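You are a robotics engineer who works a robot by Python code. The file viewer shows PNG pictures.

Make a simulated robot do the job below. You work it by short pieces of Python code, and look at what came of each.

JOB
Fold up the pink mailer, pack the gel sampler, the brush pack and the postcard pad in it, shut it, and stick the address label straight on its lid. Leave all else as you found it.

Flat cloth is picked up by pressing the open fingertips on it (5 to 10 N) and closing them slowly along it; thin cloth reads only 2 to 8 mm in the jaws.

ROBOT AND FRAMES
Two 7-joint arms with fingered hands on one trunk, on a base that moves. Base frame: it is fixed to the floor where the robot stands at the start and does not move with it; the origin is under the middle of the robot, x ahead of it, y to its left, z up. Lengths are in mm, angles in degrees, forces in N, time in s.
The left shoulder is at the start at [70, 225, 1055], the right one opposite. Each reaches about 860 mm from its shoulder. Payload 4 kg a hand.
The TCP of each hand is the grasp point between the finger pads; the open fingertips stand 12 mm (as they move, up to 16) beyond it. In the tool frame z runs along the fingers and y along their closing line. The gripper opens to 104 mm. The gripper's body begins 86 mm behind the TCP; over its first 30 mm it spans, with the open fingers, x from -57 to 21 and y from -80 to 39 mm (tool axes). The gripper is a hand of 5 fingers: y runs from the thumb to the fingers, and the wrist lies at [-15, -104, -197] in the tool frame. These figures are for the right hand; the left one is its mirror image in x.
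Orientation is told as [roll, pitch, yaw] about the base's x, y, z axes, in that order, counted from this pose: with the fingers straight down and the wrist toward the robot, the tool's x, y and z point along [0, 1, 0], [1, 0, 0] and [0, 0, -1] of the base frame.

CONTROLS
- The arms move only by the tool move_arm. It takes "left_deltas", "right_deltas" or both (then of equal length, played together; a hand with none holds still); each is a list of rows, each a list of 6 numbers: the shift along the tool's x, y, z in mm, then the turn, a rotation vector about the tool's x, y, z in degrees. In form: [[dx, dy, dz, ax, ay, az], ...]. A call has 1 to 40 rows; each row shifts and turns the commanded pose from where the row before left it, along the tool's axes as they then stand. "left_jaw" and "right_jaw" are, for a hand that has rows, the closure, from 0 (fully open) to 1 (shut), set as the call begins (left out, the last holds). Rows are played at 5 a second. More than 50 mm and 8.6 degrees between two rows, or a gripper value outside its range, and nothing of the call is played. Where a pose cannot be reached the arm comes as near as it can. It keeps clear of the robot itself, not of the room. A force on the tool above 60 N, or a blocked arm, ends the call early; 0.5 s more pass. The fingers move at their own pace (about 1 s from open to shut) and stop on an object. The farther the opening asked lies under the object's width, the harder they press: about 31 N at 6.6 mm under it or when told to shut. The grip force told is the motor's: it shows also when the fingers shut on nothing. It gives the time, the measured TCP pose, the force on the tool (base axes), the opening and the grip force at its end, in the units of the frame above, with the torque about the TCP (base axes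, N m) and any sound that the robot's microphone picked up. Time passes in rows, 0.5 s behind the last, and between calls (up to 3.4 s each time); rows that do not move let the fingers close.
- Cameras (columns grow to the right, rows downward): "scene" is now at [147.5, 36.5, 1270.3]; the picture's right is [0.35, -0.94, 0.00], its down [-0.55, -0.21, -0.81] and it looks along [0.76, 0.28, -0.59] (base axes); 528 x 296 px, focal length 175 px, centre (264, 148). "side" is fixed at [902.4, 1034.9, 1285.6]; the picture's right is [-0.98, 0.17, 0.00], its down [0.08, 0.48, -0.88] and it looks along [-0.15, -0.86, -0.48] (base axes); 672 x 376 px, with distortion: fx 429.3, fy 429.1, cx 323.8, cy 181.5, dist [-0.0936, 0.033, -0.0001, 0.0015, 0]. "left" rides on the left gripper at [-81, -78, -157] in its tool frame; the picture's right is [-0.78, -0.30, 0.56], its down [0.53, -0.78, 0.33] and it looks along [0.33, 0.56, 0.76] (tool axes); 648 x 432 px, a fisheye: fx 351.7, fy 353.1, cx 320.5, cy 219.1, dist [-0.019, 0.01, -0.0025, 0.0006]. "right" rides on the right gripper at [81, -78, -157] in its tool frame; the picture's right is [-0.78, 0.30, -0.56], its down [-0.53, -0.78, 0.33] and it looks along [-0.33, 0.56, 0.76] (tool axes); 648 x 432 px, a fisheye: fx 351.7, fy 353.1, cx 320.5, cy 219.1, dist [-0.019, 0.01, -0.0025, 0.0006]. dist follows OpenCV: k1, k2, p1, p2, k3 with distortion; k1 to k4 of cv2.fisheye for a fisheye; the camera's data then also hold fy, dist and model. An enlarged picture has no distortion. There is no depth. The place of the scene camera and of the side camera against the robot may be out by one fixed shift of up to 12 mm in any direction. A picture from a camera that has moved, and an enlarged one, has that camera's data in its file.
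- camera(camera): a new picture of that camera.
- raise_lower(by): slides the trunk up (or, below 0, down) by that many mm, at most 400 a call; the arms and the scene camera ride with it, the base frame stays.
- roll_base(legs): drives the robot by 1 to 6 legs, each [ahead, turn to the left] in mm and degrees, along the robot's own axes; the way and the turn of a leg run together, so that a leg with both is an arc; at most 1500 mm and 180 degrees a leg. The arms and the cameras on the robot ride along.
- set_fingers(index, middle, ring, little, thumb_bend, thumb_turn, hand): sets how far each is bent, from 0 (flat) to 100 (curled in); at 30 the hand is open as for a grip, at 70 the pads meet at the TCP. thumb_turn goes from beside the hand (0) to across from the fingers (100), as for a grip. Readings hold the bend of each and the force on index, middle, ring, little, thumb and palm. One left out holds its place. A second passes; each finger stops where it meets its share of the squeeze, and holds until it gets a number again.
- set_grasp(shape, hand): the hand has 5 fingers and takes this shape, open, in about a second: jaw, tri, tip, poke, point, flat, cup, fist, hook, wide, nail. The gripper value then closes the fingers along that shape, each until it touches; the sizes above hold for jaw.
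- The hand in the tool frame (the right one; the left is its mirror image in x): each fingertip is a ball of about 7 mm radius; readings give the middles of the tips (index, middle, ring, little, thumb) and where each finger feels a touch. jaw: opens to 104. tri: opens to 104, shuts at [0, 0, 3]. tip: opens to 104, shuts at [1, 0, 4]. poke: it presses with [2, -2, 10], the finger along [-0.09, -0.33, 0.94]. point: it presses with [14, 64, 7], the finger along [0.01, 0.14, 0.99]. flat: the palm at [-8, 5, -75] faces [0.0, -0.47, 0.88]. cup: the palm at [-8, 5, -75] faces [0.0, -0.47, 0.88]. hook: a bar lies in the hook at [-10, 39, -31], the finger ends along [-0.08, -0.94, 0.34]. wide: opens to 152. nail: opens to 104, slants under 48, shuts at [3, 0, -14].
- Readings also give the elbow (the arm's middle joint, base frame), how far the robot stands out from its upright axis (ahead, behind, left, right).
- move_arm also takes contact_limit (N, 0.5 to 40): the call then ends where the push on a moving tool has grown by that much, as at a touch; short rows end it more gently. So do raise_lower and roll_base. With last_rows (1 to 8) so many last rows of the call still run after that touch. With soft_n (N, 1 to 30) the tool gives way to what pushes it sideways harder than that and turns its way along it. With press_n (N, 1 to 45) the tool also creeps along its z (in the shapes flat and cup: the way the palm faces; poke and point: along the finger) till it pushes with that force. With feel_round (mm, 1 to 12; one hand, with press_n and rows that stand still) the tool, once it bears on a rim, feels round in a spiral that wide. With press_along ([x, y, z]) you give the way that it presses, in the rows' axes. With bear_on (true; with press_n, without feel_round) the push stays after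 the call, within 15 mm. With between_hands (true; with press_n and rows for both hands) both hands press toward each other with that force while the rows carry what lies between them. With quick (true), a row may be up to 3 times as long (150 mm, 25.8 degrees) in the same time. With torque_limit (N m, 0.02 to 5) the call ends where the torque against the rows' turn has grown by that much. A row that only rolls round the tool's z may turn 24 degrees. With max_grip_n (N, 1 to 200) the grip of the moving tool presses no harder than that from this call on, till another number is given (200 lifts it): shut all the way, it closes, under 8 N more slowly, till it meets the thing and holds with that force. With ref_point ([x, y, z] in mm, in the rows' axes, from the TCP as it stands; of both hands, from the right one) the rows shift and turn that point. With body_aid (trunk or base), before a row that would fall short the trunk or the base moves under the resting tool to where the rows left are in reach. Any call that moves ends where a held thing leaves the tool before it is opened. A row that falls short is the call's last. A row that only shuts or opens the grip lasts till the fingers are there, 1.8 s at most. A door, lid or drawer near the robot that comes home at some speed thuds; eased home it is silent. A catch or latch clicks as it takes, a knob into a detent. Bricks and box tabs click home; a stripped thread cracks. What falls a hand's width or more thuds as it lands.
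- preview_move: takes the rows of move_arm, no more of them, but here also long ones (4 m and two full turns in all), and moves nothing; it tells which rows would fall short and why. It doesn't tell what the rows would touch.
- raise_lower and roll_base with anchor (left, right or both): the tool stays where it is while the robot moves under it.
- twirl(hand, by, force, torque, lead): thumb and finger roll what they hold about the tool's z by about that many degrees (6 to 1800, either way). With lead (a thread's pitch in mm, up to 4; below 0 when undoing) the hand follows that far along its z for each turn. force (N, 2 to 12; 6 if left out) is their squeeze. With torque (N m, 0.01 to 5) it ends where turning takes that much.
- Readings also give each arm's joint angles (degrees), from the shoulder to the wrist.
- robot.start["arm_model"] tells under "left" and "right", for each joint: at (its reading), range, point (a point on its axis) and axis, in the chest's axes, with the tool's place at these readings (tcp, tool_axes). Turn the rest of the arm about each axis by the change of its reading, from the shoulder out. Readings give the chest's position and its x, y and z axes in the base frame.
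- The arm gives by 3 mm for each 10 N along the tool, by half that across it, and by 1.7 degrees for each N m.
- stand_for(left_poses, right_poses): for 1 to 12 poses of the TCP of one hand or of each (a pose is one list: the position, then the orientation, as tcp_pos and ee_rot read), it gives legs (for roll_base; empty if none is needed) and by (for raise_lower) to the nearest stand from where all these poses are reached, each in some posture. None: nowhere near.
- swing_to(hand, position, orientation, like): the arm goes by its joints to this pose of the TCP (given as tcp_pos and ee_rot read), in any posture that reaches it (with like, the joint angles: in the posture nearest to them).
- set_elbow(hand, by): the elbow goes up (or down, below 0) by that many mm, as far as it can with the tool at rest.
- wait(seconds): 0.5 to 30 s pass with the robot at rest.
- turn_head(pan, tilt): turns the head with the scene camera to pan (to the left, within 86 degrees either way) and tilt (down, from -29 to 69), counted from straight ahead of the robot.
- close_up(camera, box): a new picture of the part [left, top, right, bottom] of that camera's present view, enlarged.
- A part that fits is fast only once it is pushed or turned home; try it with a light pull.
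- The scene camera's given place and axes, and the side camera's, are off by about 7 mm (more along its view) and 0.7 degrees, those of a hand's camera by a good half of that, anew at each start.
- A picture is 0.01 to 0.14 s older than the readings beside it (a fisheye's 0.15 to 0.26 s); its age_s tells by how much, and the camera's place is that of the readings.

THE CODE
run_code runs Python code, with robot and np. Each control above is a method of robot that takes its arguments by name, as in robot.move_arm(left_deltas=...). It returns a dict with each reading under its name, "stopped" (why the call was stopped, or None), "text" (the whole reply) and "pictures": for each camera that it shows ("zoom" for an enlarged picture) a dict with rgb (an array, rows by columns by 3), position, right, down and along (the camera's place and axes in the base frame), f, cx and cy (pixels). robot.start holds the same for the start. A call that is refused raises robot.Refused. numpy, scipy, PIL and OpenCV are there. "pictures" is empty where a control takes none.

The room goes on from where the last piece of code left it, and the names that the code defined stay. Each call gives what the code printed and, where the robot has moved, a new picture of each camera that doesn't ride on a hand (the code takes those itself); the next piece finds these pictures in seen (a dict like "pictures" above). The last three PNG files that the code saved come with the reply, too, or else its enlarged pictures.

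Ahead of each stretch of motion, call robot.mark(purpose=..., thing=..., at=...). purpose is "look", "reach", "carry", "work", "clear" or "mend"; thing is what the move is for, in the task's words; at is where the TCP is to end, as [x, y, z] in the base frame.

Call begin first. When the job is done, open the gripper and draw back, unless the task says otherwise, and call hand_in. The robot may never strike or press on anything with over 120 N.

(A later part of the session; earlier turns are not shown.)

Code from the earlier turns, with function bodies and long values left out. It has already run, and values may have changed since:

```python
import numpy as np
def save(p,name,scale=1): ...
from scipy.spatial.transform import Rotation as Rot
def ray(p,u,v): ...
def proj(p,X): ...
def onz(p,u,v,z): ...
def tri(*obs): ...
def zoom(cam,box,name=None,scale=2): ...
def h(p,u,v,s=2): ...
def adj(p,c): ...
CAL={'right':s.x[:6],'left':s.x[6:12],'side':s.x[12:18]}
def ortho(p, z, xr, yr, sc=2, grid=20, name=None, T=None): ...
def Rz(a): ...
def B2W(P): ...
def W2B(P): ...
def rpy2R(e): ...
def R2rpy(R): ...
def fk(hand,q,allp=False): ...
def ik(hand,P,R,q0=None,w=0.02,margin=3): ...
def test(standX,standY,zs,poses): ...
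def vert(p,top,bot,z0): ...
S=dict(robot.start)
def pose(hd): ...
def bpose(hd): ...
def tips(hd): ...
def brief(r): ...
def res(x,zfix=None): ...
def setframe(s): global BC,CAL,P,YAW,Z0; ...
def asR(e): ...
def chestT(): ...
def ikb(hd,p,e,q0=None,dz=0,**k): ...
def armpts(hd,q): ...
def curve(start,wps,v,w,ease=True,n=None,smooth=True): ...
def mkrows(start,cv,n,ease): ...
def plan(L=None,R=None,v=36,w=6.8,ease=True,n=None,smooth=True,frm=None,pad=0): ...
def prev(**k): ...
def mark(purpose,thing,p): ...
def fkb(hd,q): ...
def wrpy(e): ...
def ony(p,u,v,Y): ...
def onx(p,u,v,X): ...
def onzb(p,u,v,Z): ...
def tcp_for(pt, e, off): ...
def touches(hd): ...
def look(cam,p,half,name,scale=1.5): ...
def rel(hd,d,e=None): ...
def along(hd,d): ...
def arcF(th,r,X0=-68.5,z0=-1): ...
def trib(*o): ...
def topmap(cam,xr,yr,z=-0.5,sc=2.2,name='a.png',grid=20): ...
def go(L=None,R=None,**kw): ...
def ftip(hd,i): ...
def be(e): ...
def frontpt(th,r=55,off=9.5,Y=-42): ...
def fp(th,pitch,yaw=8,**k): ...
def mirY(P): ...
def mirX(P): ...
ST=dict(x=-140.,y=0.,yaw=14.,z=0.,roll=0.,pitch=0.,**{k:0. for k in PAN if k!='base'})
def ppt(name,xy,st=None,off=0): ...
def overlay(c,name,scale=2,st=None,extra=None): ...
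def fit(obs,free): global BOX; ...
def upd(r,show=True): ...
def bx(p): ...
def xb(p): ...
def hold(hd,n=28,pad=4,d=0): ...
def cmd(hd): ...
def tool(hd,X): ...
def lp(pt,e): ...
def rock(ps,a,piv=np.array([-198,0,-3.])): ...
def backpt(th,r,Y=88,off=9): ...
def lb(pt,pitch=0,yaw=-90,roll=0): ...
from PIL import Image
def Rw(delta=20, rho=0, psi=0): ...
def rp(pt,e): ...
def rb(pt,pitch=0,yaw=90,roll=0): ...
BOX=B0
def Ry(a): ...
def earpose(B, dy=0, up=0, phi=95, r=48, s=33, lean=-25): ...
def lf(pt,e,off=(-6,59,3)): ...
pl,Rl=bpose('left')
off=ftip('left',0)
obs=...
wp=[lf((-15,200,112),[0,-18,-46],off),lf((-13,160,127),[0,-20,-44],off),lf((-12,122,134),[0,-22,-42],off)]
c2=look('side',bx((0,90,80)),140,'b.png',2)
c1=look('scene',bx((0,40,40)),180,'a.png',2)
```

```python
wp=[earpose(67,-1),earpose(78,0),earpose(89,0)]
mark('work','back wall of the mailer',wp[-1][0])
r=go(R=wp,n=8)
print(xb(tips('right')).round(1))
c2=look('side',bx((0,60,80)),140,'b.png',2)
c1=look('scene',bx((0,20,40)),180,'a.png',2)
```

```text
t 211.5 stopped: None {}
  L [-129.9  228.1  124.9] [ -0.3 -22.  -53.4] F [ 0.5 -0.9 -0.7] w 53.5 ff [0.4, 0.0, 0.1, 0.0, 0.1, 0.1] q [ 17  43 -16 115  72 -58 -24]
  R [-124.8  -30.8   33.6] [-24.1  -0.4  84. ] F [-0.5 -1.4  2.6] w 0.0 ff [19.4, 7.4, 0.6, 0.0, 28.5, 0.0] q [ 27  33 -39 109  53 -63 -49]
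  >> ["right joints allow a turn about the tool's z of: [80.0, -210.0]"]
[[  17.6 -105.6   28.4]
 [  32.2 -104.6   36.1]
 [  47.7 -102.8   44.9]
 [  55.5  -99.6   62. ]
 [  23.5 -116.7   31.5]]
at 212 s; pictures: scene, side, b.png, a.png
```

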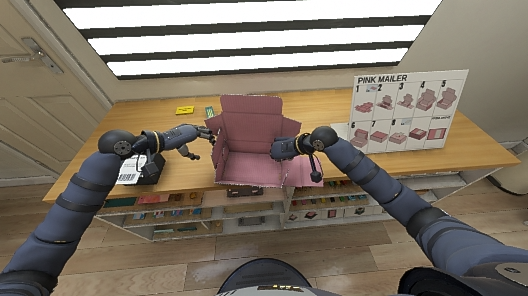

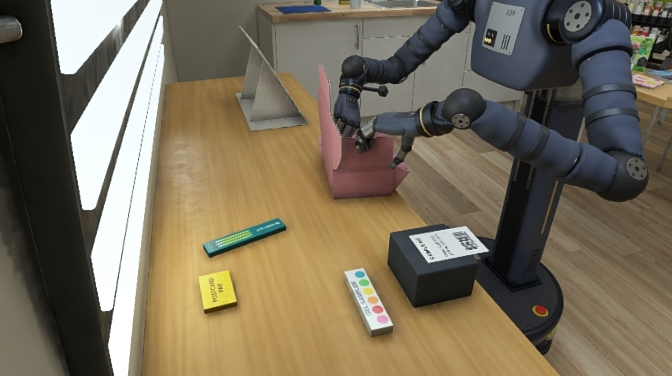

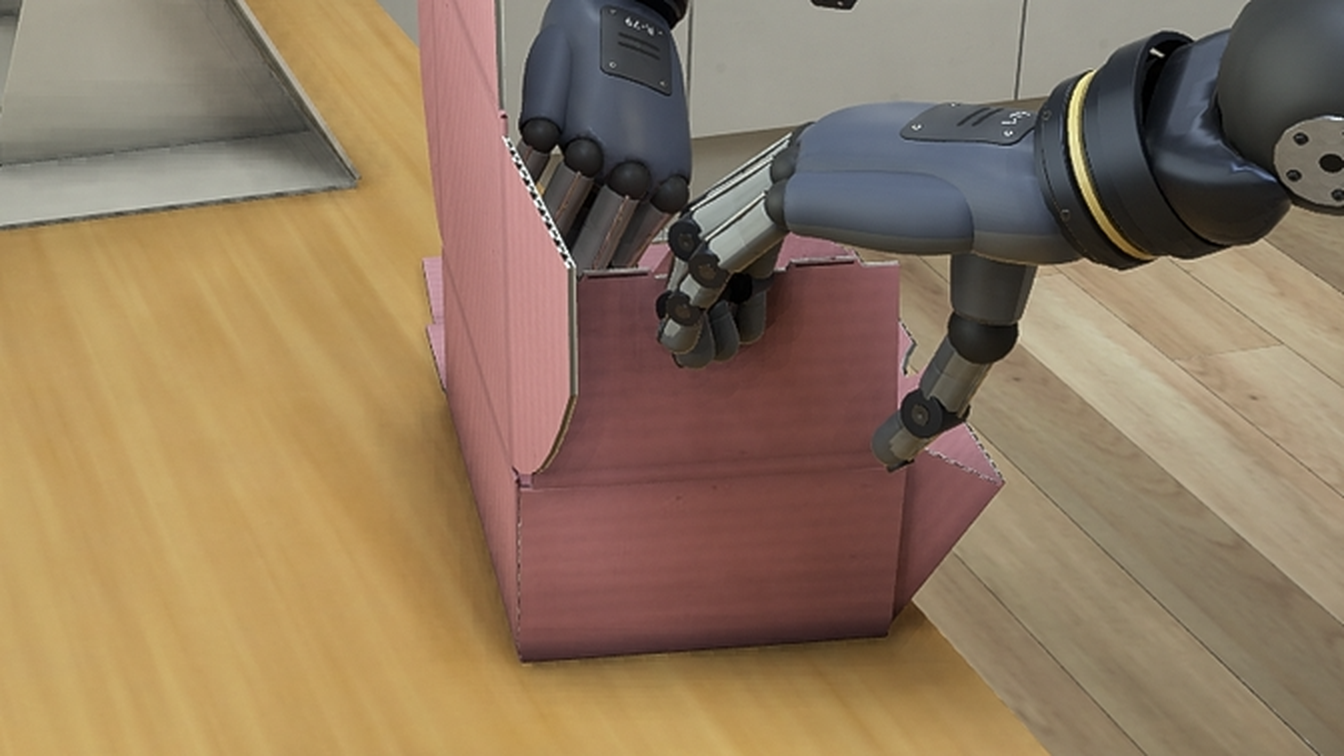

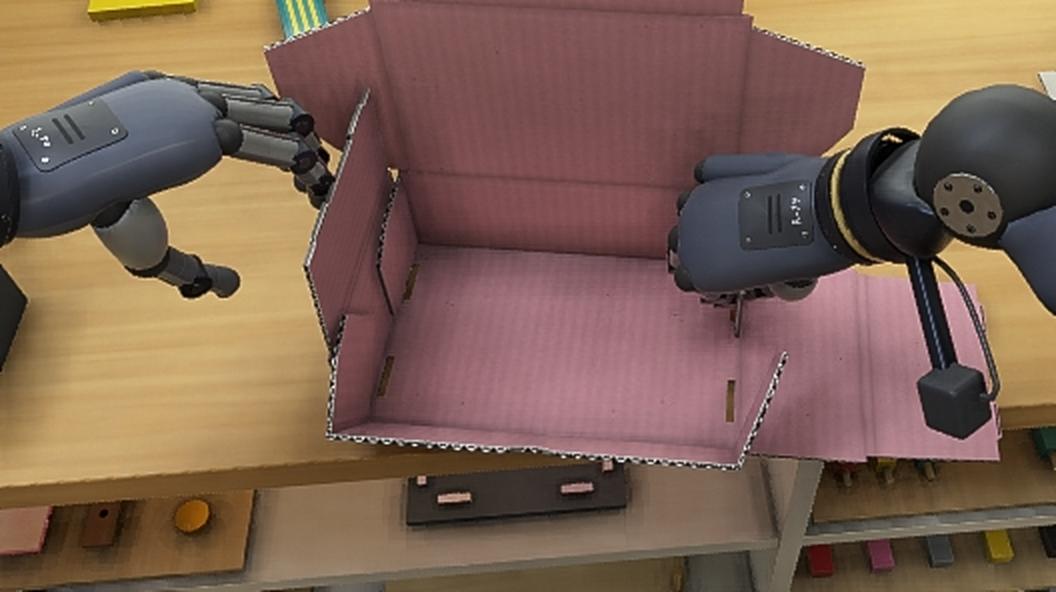

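```python
mark('work','back wall of the mailer',bpose('right')[0]-[0,0,4])
r=hold('right',17,pad=4)
print(xb(tips('right')).round(1))
c2=look('side',bx((0,60,80)),140,'b.png',2)
c1=look('scene',bx((0,20,40)),180,'a.png',2)
```

```text
t 213.1 stopped: None {}
  L [-131.7  227.1  124.8] [ -0.4 -21.9 -53.5] F [-0.1 -0.2  0.1] w 53.5 ff [0.3, 0.1, 0.0, 0.1, 0.0, 0.1] q [ 17  43 -16 115  72 -58 -24]
  R [-125.8  -31.7   30.1] [-24.8  -0.7  83.9] F [-3.2 -1.  15.4] w 0.0 ff [21.9, 8.9, 0.5, 0.1, 32.5, 0.0] q [ 26  33 -39 108  52 -62 -49]
  >> ["right joints allow a turn about the tool's z of: [80.0, -210.0]"]
[[  16.8 -106.6   24.8]
 [  28.9 -106.1   32.9]
 [  45.4 -105.    41.3]
 [  54.4 -100.9   58.9]
 [  22.7 -117.7   27.9]]
at 213 s; pictures: scene, side, b.png, a.png
```

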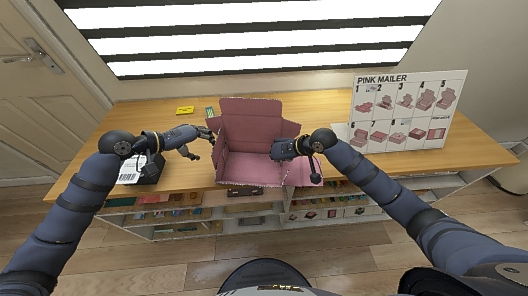

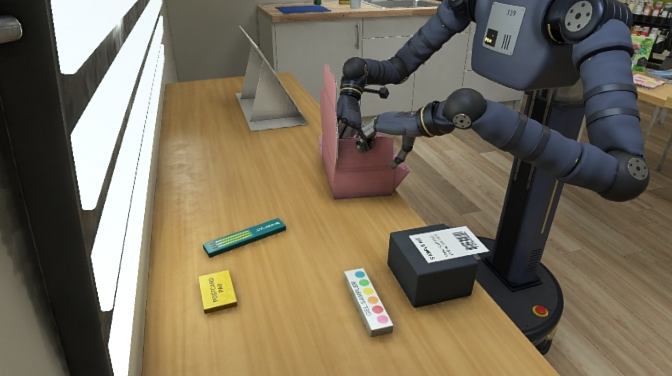

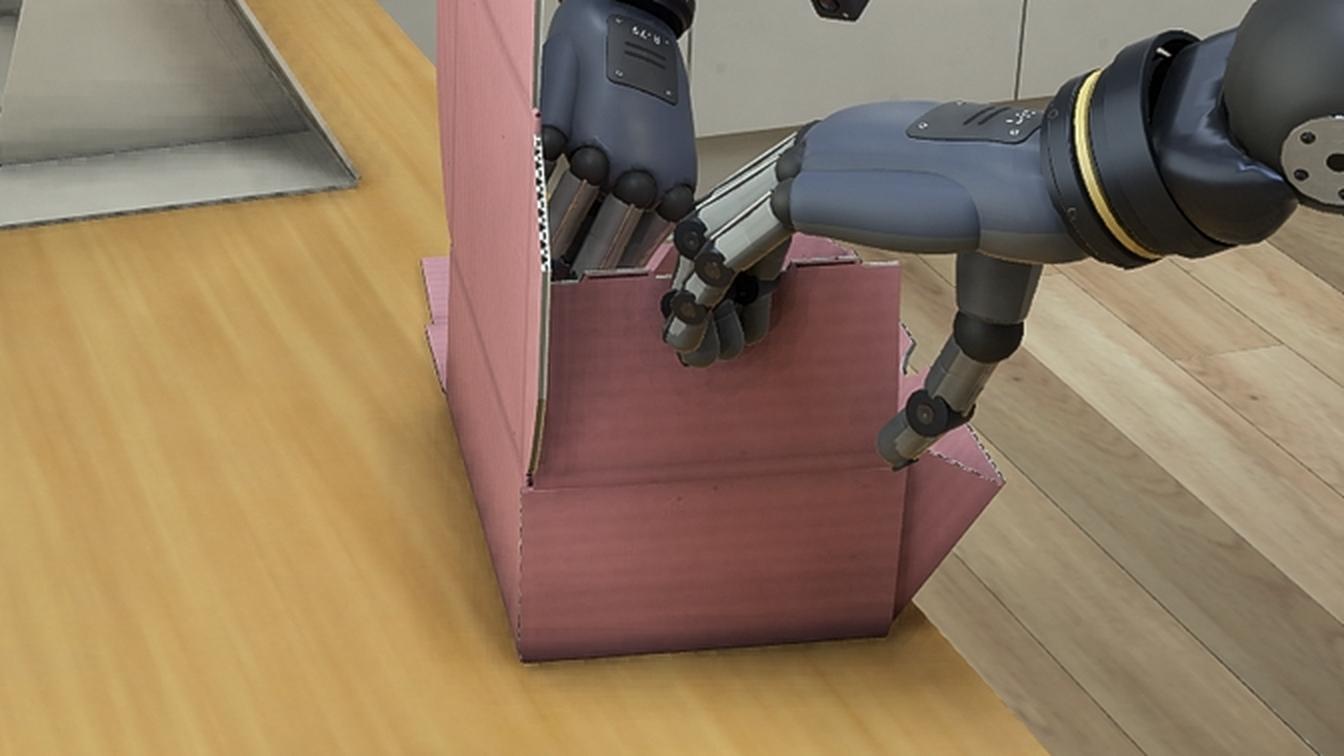

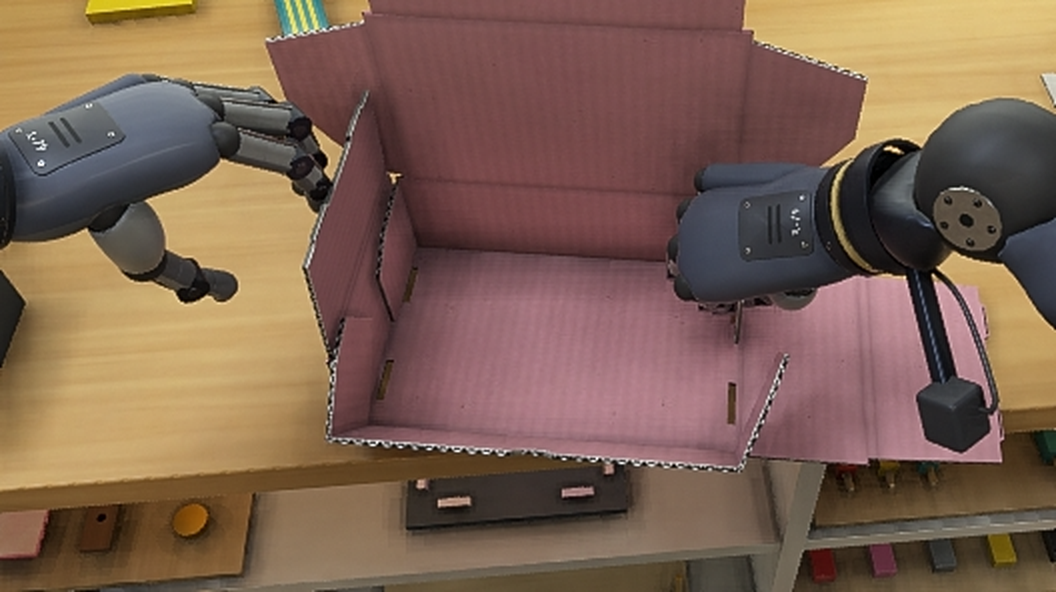

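```python
ST.update(B=92,oL=86,sL=3,iL=3,eBL=90,eFL=90)
obs=[('iR',(-62.5,-262.5),h(c1,1001,462)),('iR',(62.5,-262.5),h(c1,978,288)),('oR',(70,-186),h(c1,866,276)),('eFL',(-140.5,110),h(c1,330,439)),('eFR',(-140.5,-110),h(c1,741,469)),('base',(69,111),h(c1,416,247)),('iL',(-62.5,262.5),h(c1,306,270)),('iL',(62.5,262.5),h(c1,366,93)),('eBL',(140.5,110),h(c1,397,177)),
('oL',(70,186),h(c2,520,486)),('oL',(-70,186),h(c2,908,468)),('iL',(-62.5,262.5),h(c2,899,264)),('F',(-142,110),h(c2,1002,482)),('iR',(62.5,-262.5),h(c2,421,259))]
fit(obs,['x','y','yaw','B','F','oL','iL'])
overlay(c1,'a.png'); overlay(c2,'b.png')
print(xb(tips('left')).round(1),S['left_fingertips'])
JO=dict(i=(-6,59,3),m=(11,59,4),r=(28,60,0),l=(43,57,-19),t=(0,-60,2))
def show(w): print({k:xb(w[0]+w[1]@np.array(v,float)).round().tolist() for k,v in JO.items()})
for pt,e in[((-22,85,128),[0,-23,-30]),((-28,55,112),[0,-24,-25]),((-28,42,98),[0,-24,-24]),((16,42,97),[0,-24,-24]),((22,45,60),[0,-10,-22]),((24,48,38),[0,0,-22])]:
    w=lf(pt,e); show(w); print(ikb('left',*w)[0].round())
```

```text
{'x': -128.7, 'y': 77.0, 'yaw': -9.6, 'B': 90.3, 'F': 56.8, 'oL': 81.8, 'iL': 11.9} res [2.2 1.4 4.9 1.4 1.2 0.9 0.4 0.1 1.7 1.6 1.2 1.3 2.8 0.7]
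[[ -8.2 119.7 133.3]
 [  4.4 132.3 134. ]
 [ 14.4 145.6 136. ]
 [ 23.5 158.4 149.3]
 [-50.1 170.  109.2]] [[-6.4, 34.2, 4.7], [11.4, 34.8, 4.0], [27.9, 33.7, 1.3], [43.3, 36.5, -12.0], [0.7, -35.1, 2.7]]
{'i': [-22.0, 85.0, 128.0], 'm': [-13.0, 100.0, 127.0], 'r': [-5.0, 115.0, 131.0], 'l': [-7.0, 133.0, 147.0], 't': [-114.0, 145.0, 82.0]}
[  2.  33. -12. 130.  44. -59.  -6.]
{'i': [-28.0, 55.0, 112.0], 'm': [-20.0, 70.0, 111.0], 'r': [-14.0, 86.0, 115.0], 'l': [-17.0, 104.0, 131.0], 't': [-124.0, 107.0, 65.0]}
[ -4.  22. -14. 133.  29. -60.  -4.]
{'i': [-28.0, 42.0, 98.0], 'm': [-21.0, 57.0, 97.0], 'r': [-14.0, 73.0, 101.0], 'l': [-18.0, 91.0, 117.0], 't': [-125.0, 92.0, 51.0]}
[ -5.  19. -16. 132.  24. -59.  -5.]
{'i': [16.0, 42.0, 97.0], 'm': [23.0, 57.0, 96.0], 'r': [30.0, 73.0, 100.0], 'l': [26.0, 91.0, 116.0], 't': [-81.0, 92.0, 50.0]}
[  3.  18. -18. 124.  25. -58.  -4.]
{'i': [22.0, 45.0, 60.0], 'm': [29.0, 61.0, 59.0], 'r': [35.0, 76.0, 63.0], 'l': [35.0, 93.0, 81.0], 't': [-85.0, 95.0, 40.0]}
[ 13.  21. -26. 119.  23. -72.   6.]
{'i': [24.0, 48.0, 38.0], 'm': [30.0, 64.0, 37.0], 'r': [38.0, 79.0, 41.0], 'l': [41.0, 94.0, 60.0], 't': [-84.0, 98.0, 39.0]}
[ 21.  22. -32. 114.  27. -81.  10.]
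at 213 s; pictures: a.png, b.png
```

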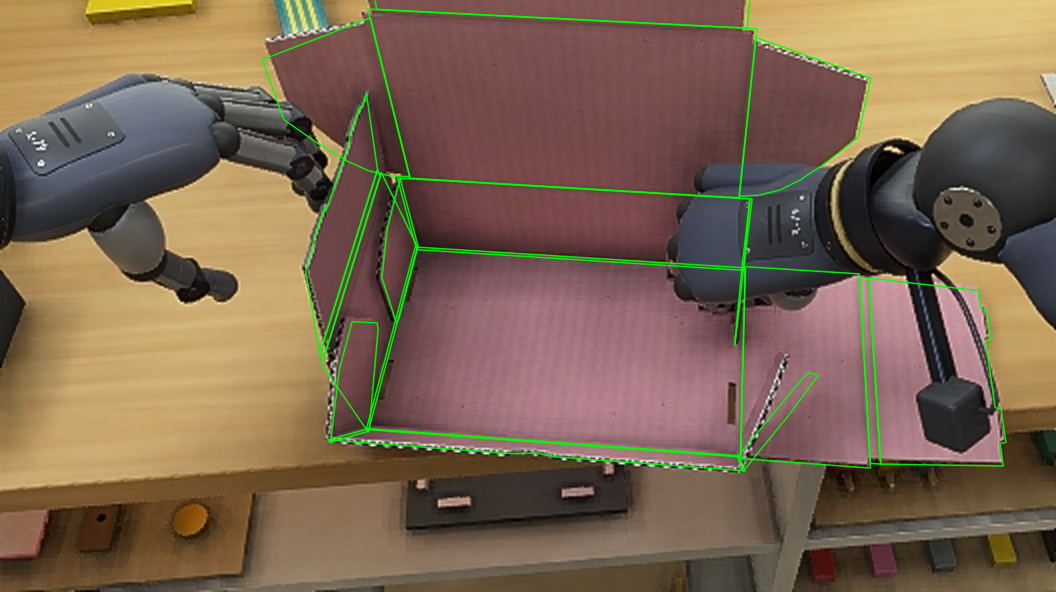

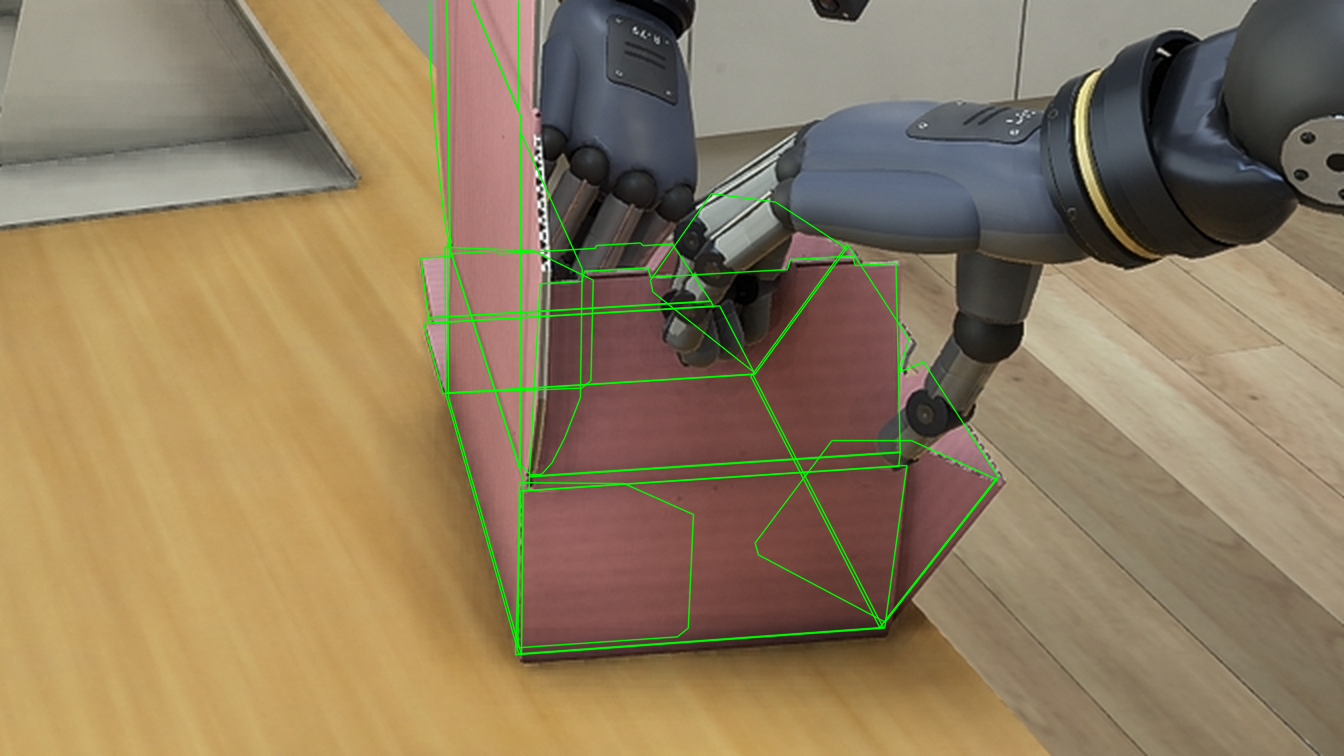

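```python
wp=[lf((-12,100,138),[0,-22,-36]),lf((-22,72,126),[0,-23,-29]),lf((-26,52,112),[0,-23,-25]),lf((-26,44,98),[0,-23,-24])]
prev(L=wp,v=16)
mark('work','left roll-over flap of the mailer',wp[-1][0])
r=go(L=wp,v=16,left_jaw=0.32)
print(xb(tips('left')).round(1),S['left_fingertips'])
c2=look('side',bx((0,60,80)),140,'b.png',2)
c1=look('scene',bx((0,20,40)),180,'a.png',2)
```

```text
7 rows: every row is in reach
left fingertips at the last pose, as now bent (base frame): [[622.0, 135.0, 849.0], [629.0, 150.0, 850.0], [635.0, 166.0, 853.0], [639.0, 181.0, 866.0], [566.0, 168.0, 824.0]]
t 215.0 stopped: None {}
  L [-188.8  159.2   79.7] [  0.2 -23.5 -33.4] F [ 1.5 -0.   3.9] w 95.7 ff [3.4, 0.0, 0.0, 0.1, 0.0, 0.0] q [ -2  27 -21 132  22 -57   5]
  R [-125.4  -31.3   29.9] [-24.6  -0.5  83.9] F [-2.6 -1.3 15.1] w 0.0 ff [20.9, 6.8, 2.0, 0.0, 30.5, 0.1] q [ 26  33 -39 108  52 -62 -49]
  >> ["left joints allow a turn about the tool's z of: [290.0, -50.0]"]
[[ -30.3   44.5   96.2]
 [ -18.2   58.7  100.1]
 [ -11.1   74.3  102.7]
 [ -14.7   92.   120.2]
 [-122.2   93.1   54.5]] [[-7.2, 52.1, 4.6], [10.7, 58.6, 3.3], [27.8, 59.8, 1.0], [42.6, 57.2, -19.1], [0.1, -59.6, 1.6]]
at 216 s; pictures: scene, side, b.png, a.png
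```

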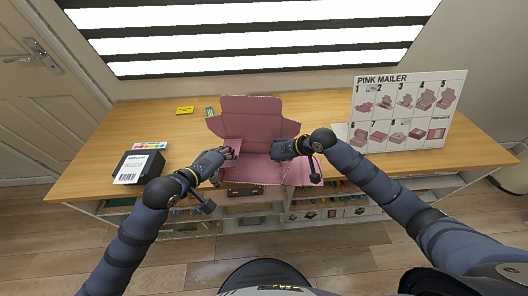

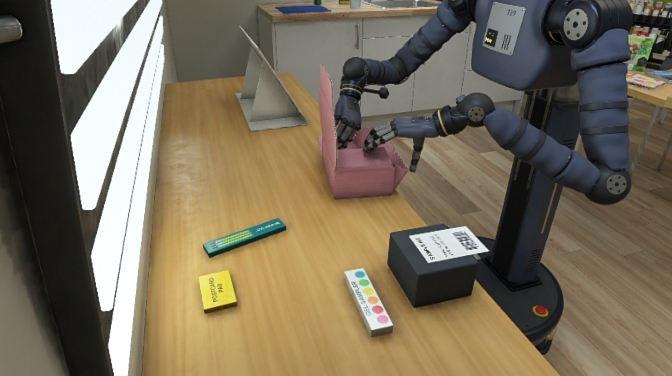

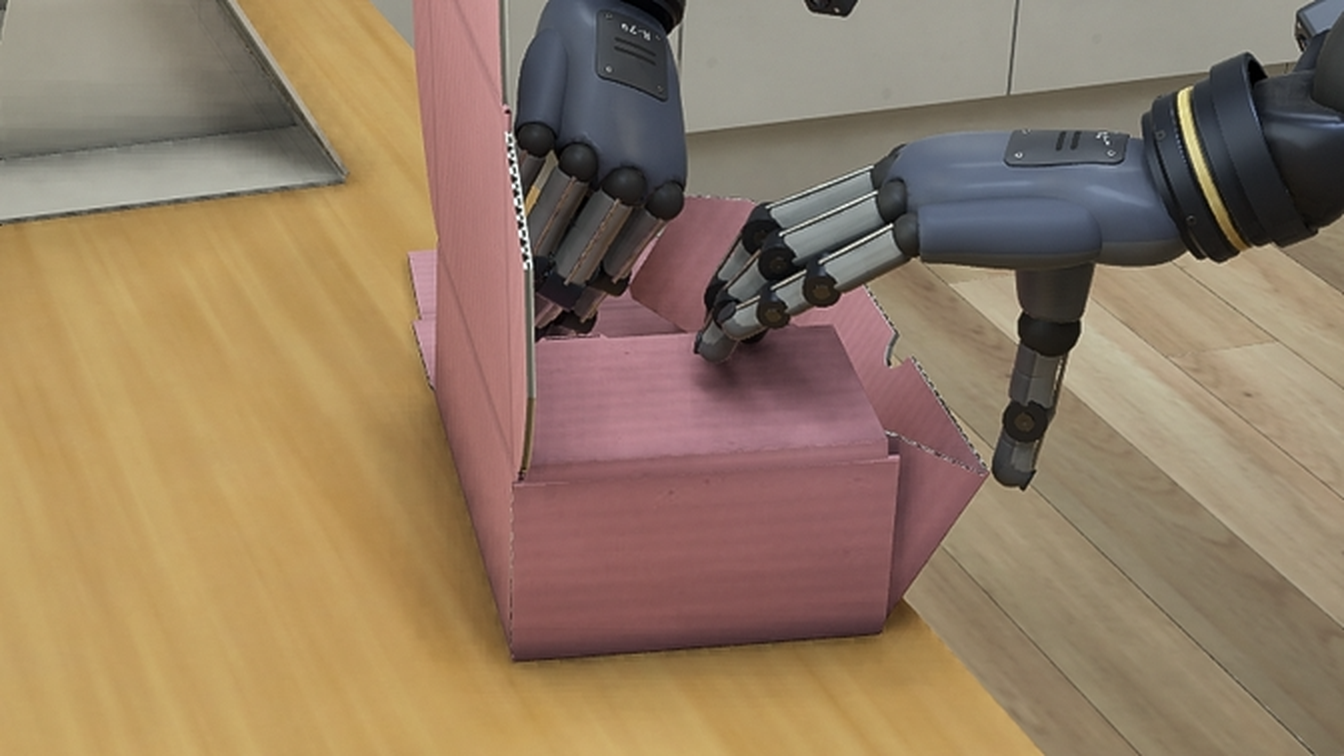

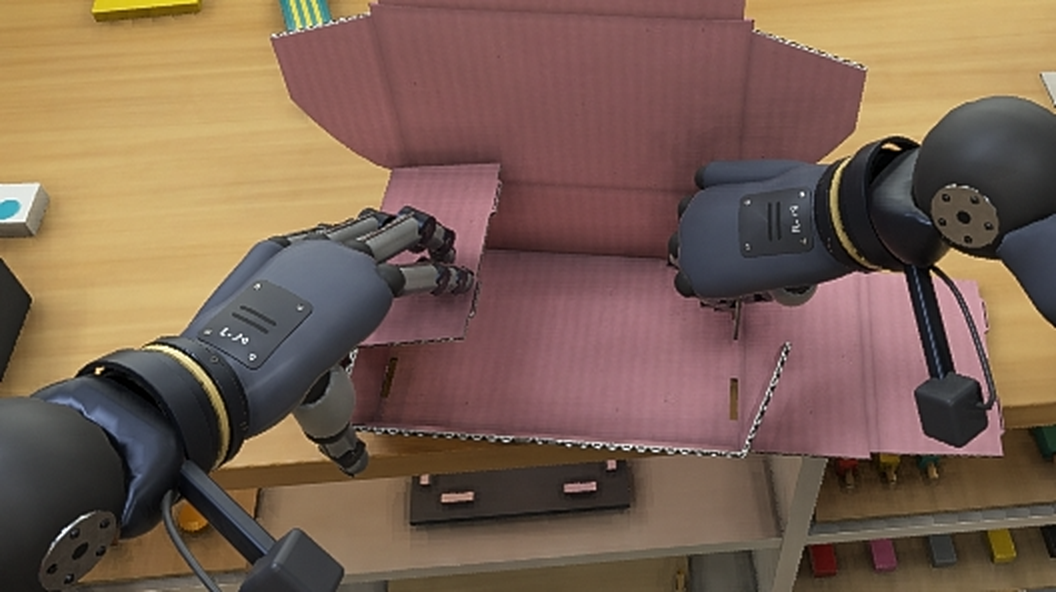

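```python
pl,Rl=bpose('left'); D=lambda d: Rz(BOX[2])@np.array(d,float)
wp=[(pl+D([12,0,4]),Rl),(pl+D([43,0,2]),Rl)]
mark('work','front wall of the mailer',wp[-1][0])
r=go(L=wp,n=6)
print(xb(tips('left')).round(1))
c2=look('side',bx((0,60,60)),120,'b.png',2)
c1=look('scene',bx((0,20,40)),180,'a.png',2)
```

```text
t 218.1 stopped: None {}
  L [-148.5  153.4   80. ] [  0.2 -23.2 -33.7] F [-1.5 -0.7  0.8] w 93.7 ff [1.8, 0.0, 0.0, 0.0, 1.2, 0.0] q [  6  25 -23 125  25 -57   3]
  R [-123.4  -30.    30.1] [-24.9  -0.4  83.7] F [-1.7 -1.1 18. ] w 0.0 ff [22.1, 6.4, 2.5, 0.1, 32.3, 0.0] q [ 26  33 -39 108  52 -62 -49]
  >> ["left joints allow a turn about the tool's z of: [280.0, -50.0]"]
[[  8.9  46.5  95.2]
 [ 22.6  59.3 100.1]
 [ 29.7  74.9 102.7]
 [ 26.3  92.5 120.2]
 [-81.5  95.1  55.9]]
at 219 s; pictures: scene, side, b.png, a.png
```

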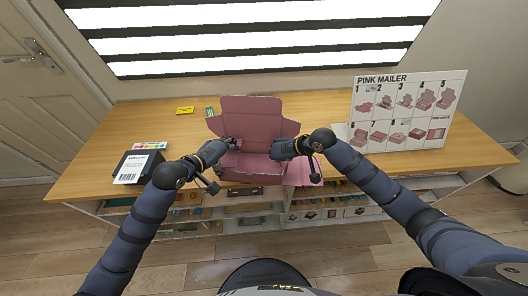

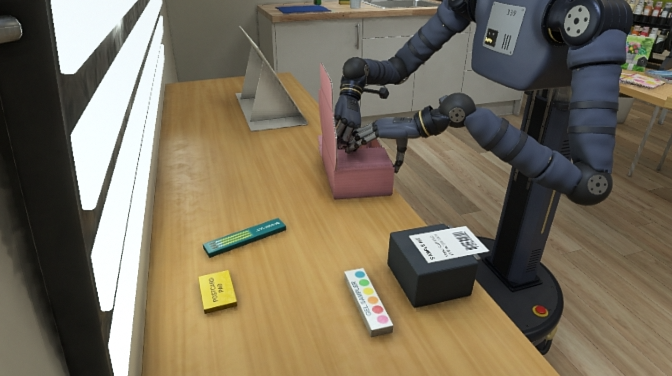

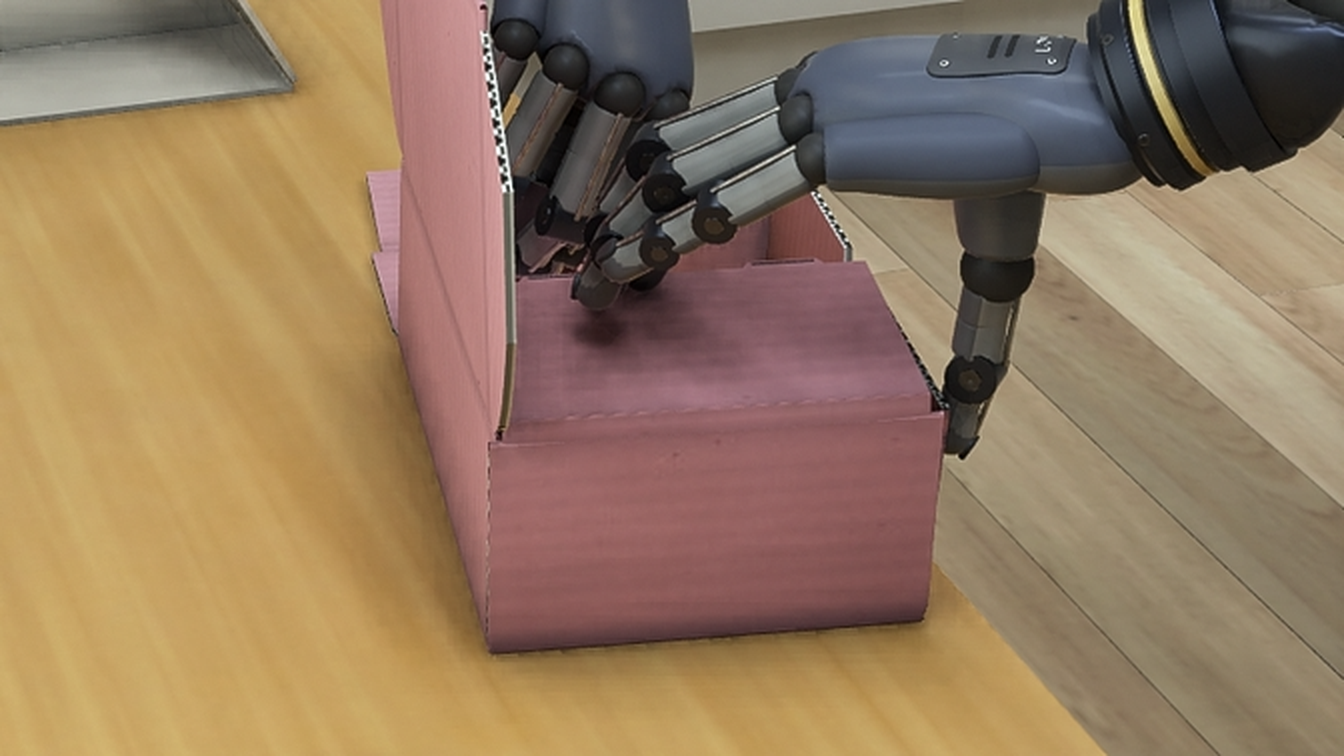

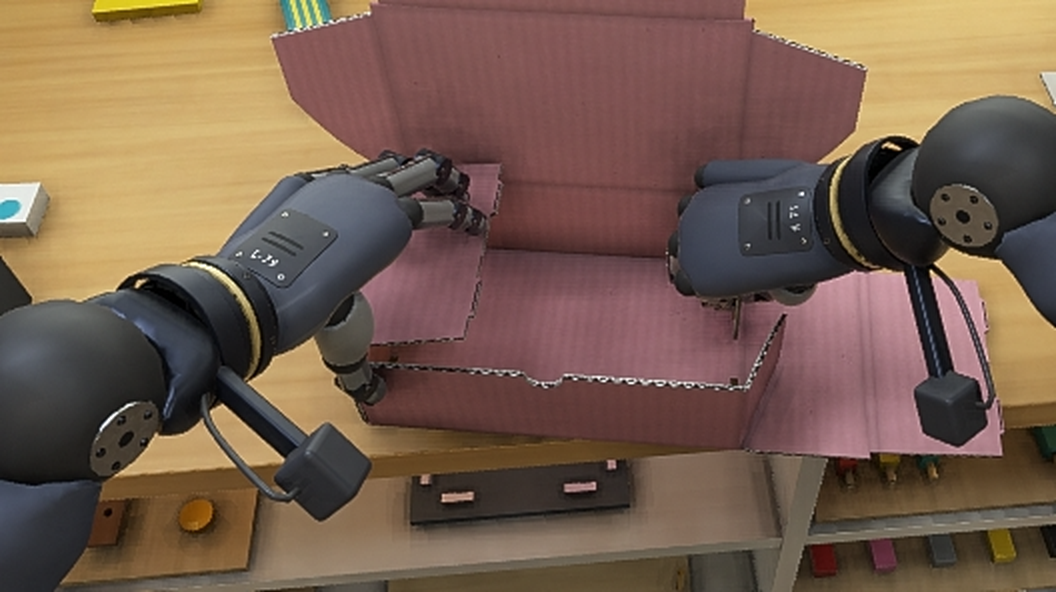

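```python
TO=ftip('left',4)
wp=[lf((-80.5,93,53),[0,-14,-24],TO),lf((-80.5,91,47),[0,-4,-24],TO),lf((-80.5,90,42),[0,4,-24],TO)]
for w in wp: show(w)
mark('work','left roll-over flap of the mailer',wp[-1][0])
r=go(L=wp,n=8)
print(xb(tips('left')).round(1), S.get('left_touch'))
c2=look('side',bx((0,70,50)),90,'b.png',2)
c1=look('scene',bx((0,60,40)),110,'a.png',2)
r=robot.camera(camera='left'); c3=adj(r['pictures']['left'],CAL['left']); Image.fromarray(c3['rgb']).resize((972,648)).save('c.png')
```

```text
{'i': [22.0, 40.0, 79.0], 'm': [29.0, 55.0, 78.0], 'r': [36.0, 71.0, 83.0], 'l': [36.0, 88.0, 100.0], 't': [-81.0, 92.0, 52.0]}
{'i': [25.0, 37.0, 53.0], 'm': [32.0, 52.0, 52.0], 'r': [39.0, 67.0, 56.0], 'l': [42.0, 83.0, 75.0], 't': [-81.0, 90.0, 46.0]}
{'i': [25.0, 36.0, 31.0], 'm': [31.0, 51.0, 30.0], 'r': [40.0, 66.0, 34.0], 'l': [44.0, 81.0, 54.0], 't': [-81.0, 90.0, 41.0]}
t 220.7 stopped: None {}
  L [-144.   145.6   41.2] [  0.3   4.1 -33.6] F [-4.2  2.2  4.5] w 90.6 ff [0.0, 0.1, 1.1, 1.5, 7.7, 0.0] q [ 23  18 -31 111  26 -87   7]
  R [-123.3  -31.4   31.1] [-24.9  -0.4  83.7] F [-0.7 -0.6 17.1] w 0.0 ff [21.3, 6.5, 2.3, 0.0, 31.4, 0.0] q [ 26  33 -39 108  52 -62 -49]
  >> ["left joints allow a turn about the tool's z of: [200.0, -80.0]"]
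[[ 11.   42.   32.6]
 [ 22.6  55.2  33.1]
 [ 32.   69.   38.5]
 [ 36.1  82.6  53.8]
 [-72.3  85.1  40.6]] [None, None, [30.9, 54.9, 6.3], [45.1, 47.7, -11.5], [0.3, -40.0, -28.3]]
at 221 s; pictures: scene, side, b.png, a.png, c.png
```

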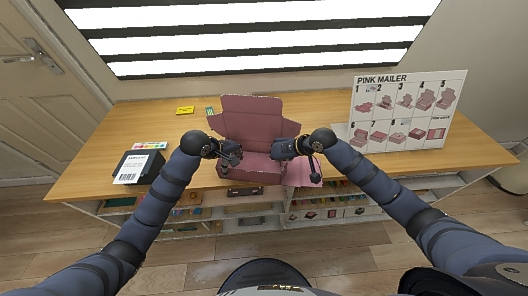

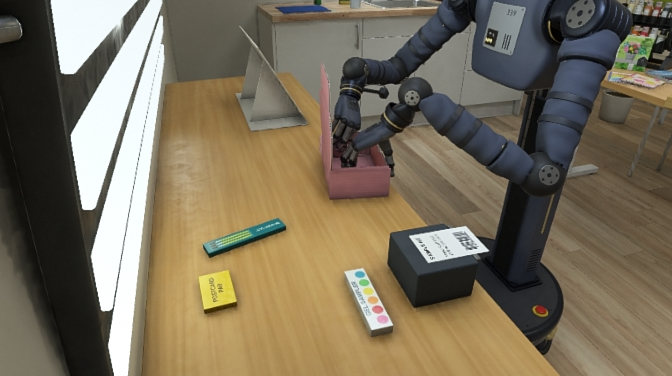

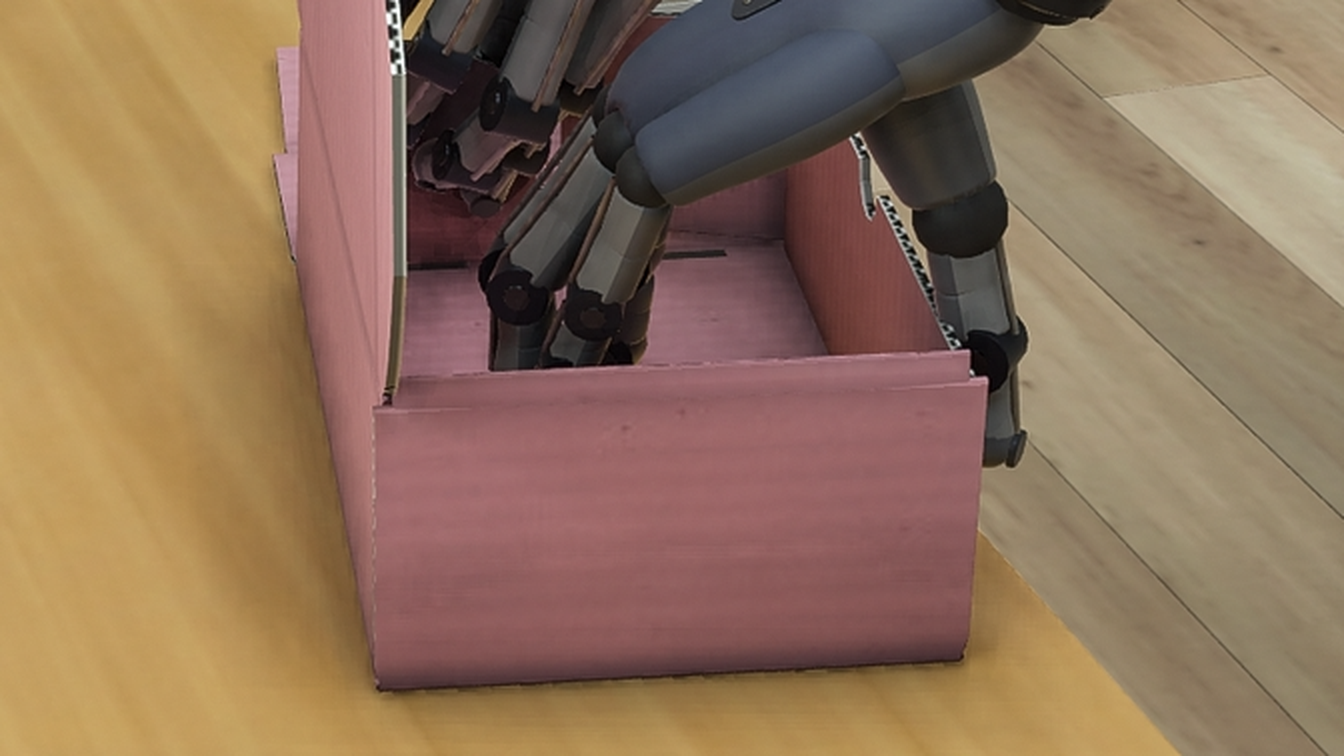

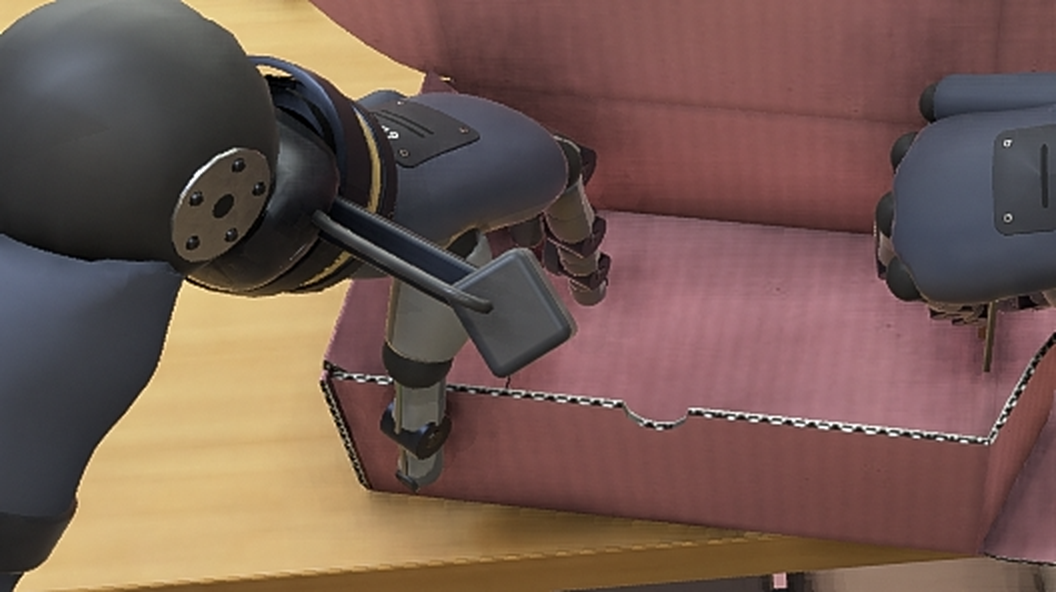

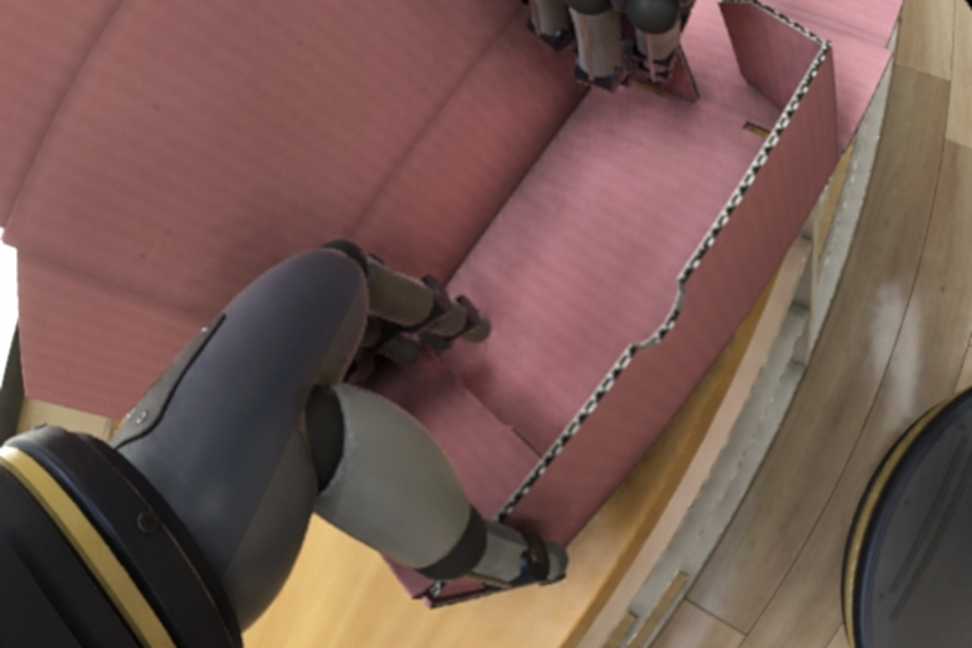

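```python
ST.update(F=90,oL=90)
obs=[('oL',(70,186),h(c2,378,405)),('oL',(-70,186),h(c2,985,375)),('iR',(62.5,-262.5),h(c2,277,50)),('oR',(70,-186),h(c2,274,156)),('base',(-69,-111),h(c2,786,241)),('base',(69,111),h(c2,380,680)),('base',(-69,111),h(c2,961,650)),
('F',(-142,-110),h(c1,989,439)),('F',(-142,110),h(c1,329,370)),('base',(-69,-111),h(c1,986,549)),('base',(-69,111),h(c1,370,484))]
fit(obs,['x','y','yaw','F','oL'])
print(xb(tips('left')).round(1), xb(bpose('right')[0]), R2rpy(Rz(-BOX[2])@bpose('left')[1]))
overlay(c2,'b.png',st=dict(ST,sL=70,iL=70))
```

```text
{'x': -123.7, 'y': 79.4, 'yaw': -11.7, 'F': 93.2, 'oL': 87.1} res [1.3 0.2 0.7 1.1 0.7 1.  0.9 0.5 1.4 3.7 2.6]
[[  4.9  39.   32.6]
 [ 16.   52.6  33.1]
 [ 25.   66.8  38.5]
 [ 28.5  80.4  53.8]
 [-79.9  78.9  40.6]] [  22.87 -108.41   31.12] [  0.3    4.1  -21.89]
at 221 s; pictures: b.png
```

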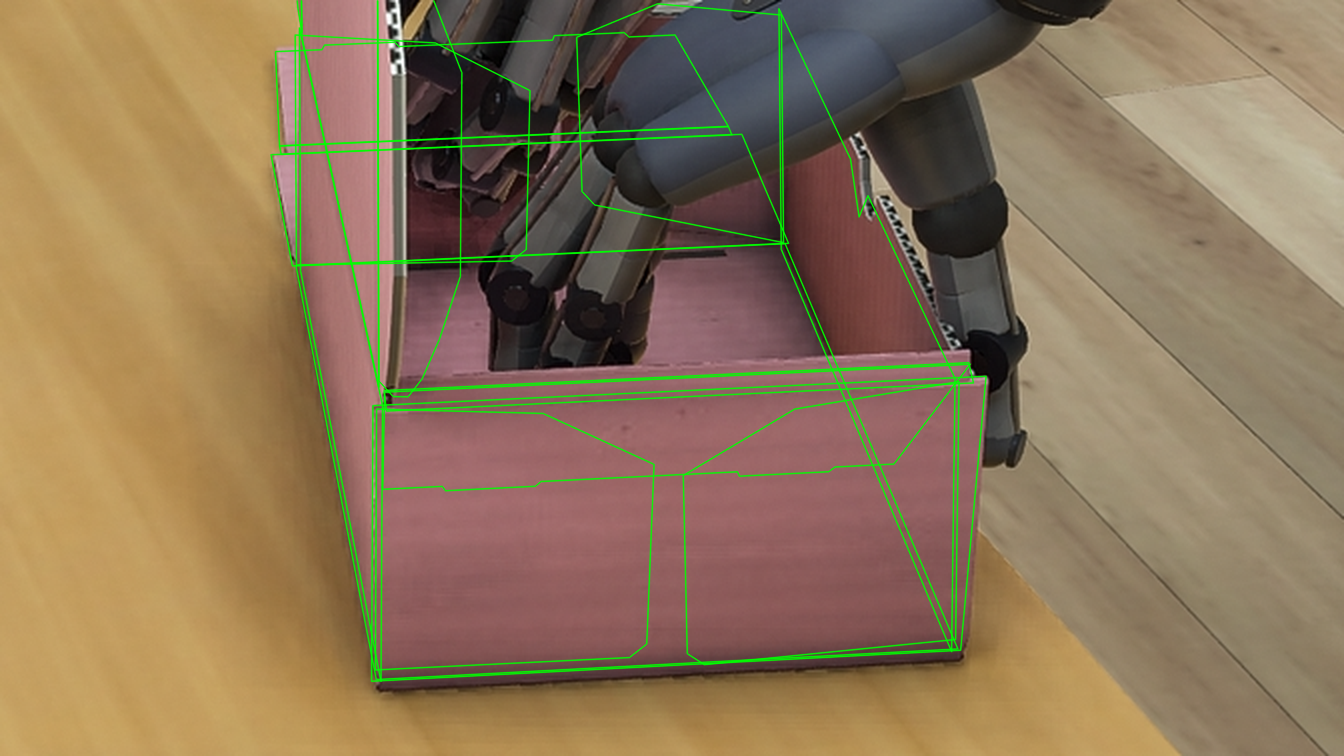

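```python
RO=ftip('left',2); pl,Rl=bpose('left')
def Rxb(a): return Rz(BOX[2])@Rot.from_euler('x',a,degrees=True).as_matrix()@Rz(-BOX[2])
R1=Rxb(12)@Rl
w=(tcp_for(bx((22,82,30)),R1,RO),R1)
print([xb(w[0]+R1@ftip('left',i)).round() for i in range(5)])
mark('work','left roll-over flap of the mailer',w[0])
r=go(L=[w],n=5)
print(xb(tips('left')).round(1), S.get('left_touch'))
c2=look('side',bx((0,70,50)),90,'b.png',2)
r=robot.camera(camera='left'); c3=adj(r['pictures']['left'],CAL['left']); Image.fromarray(c3['rgb']).resize((972,648)).save('c.png')
```

```text
[array([ 2., 56., 18.]), array([13., 69., 22.]), array([22., 82., 30.]), array([26., 92., 48.]), array([-83.,  93.,  35.])]
t 222.2 stopped: None {}
  L [-142.7  155.6   33. ] [ 11.5   8.  -32.8] F [-3.6 -7.   6. ] w 91.7 ff [0.0, 0.0, 5.0, 2.1, 3.8, 0.1] q [ 26  18 -38 111  16 -91   7]
  R [-123.6  -31.5   31.2] [-24.9  -0.5  83.8] F [-0.7 -0.9 17.5] w 0.0 ff [20.8, 6.8, 3.0, 0.0, 31.3, 0.0] q [ 26  33 -39 108  52 -62 -49]
  >> ["left joints allow a turn about the tool's z of: [200.0, -80.0]"]
[[  8.1  49.9  20.1]
 [ 17.2  63.2  24.9]
 [ 19.5  77.3  32.5]
 [ 26.8  87.8  49.3]
 [-86.1  90.1  37.7]] [None, None, [30.0, 49.2, 6.9], [45.2, 47.7, -11.6], [-0.7, -37.8, -35.4]]
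at 222 s; pictures: scene, side, b.png, c.png
```

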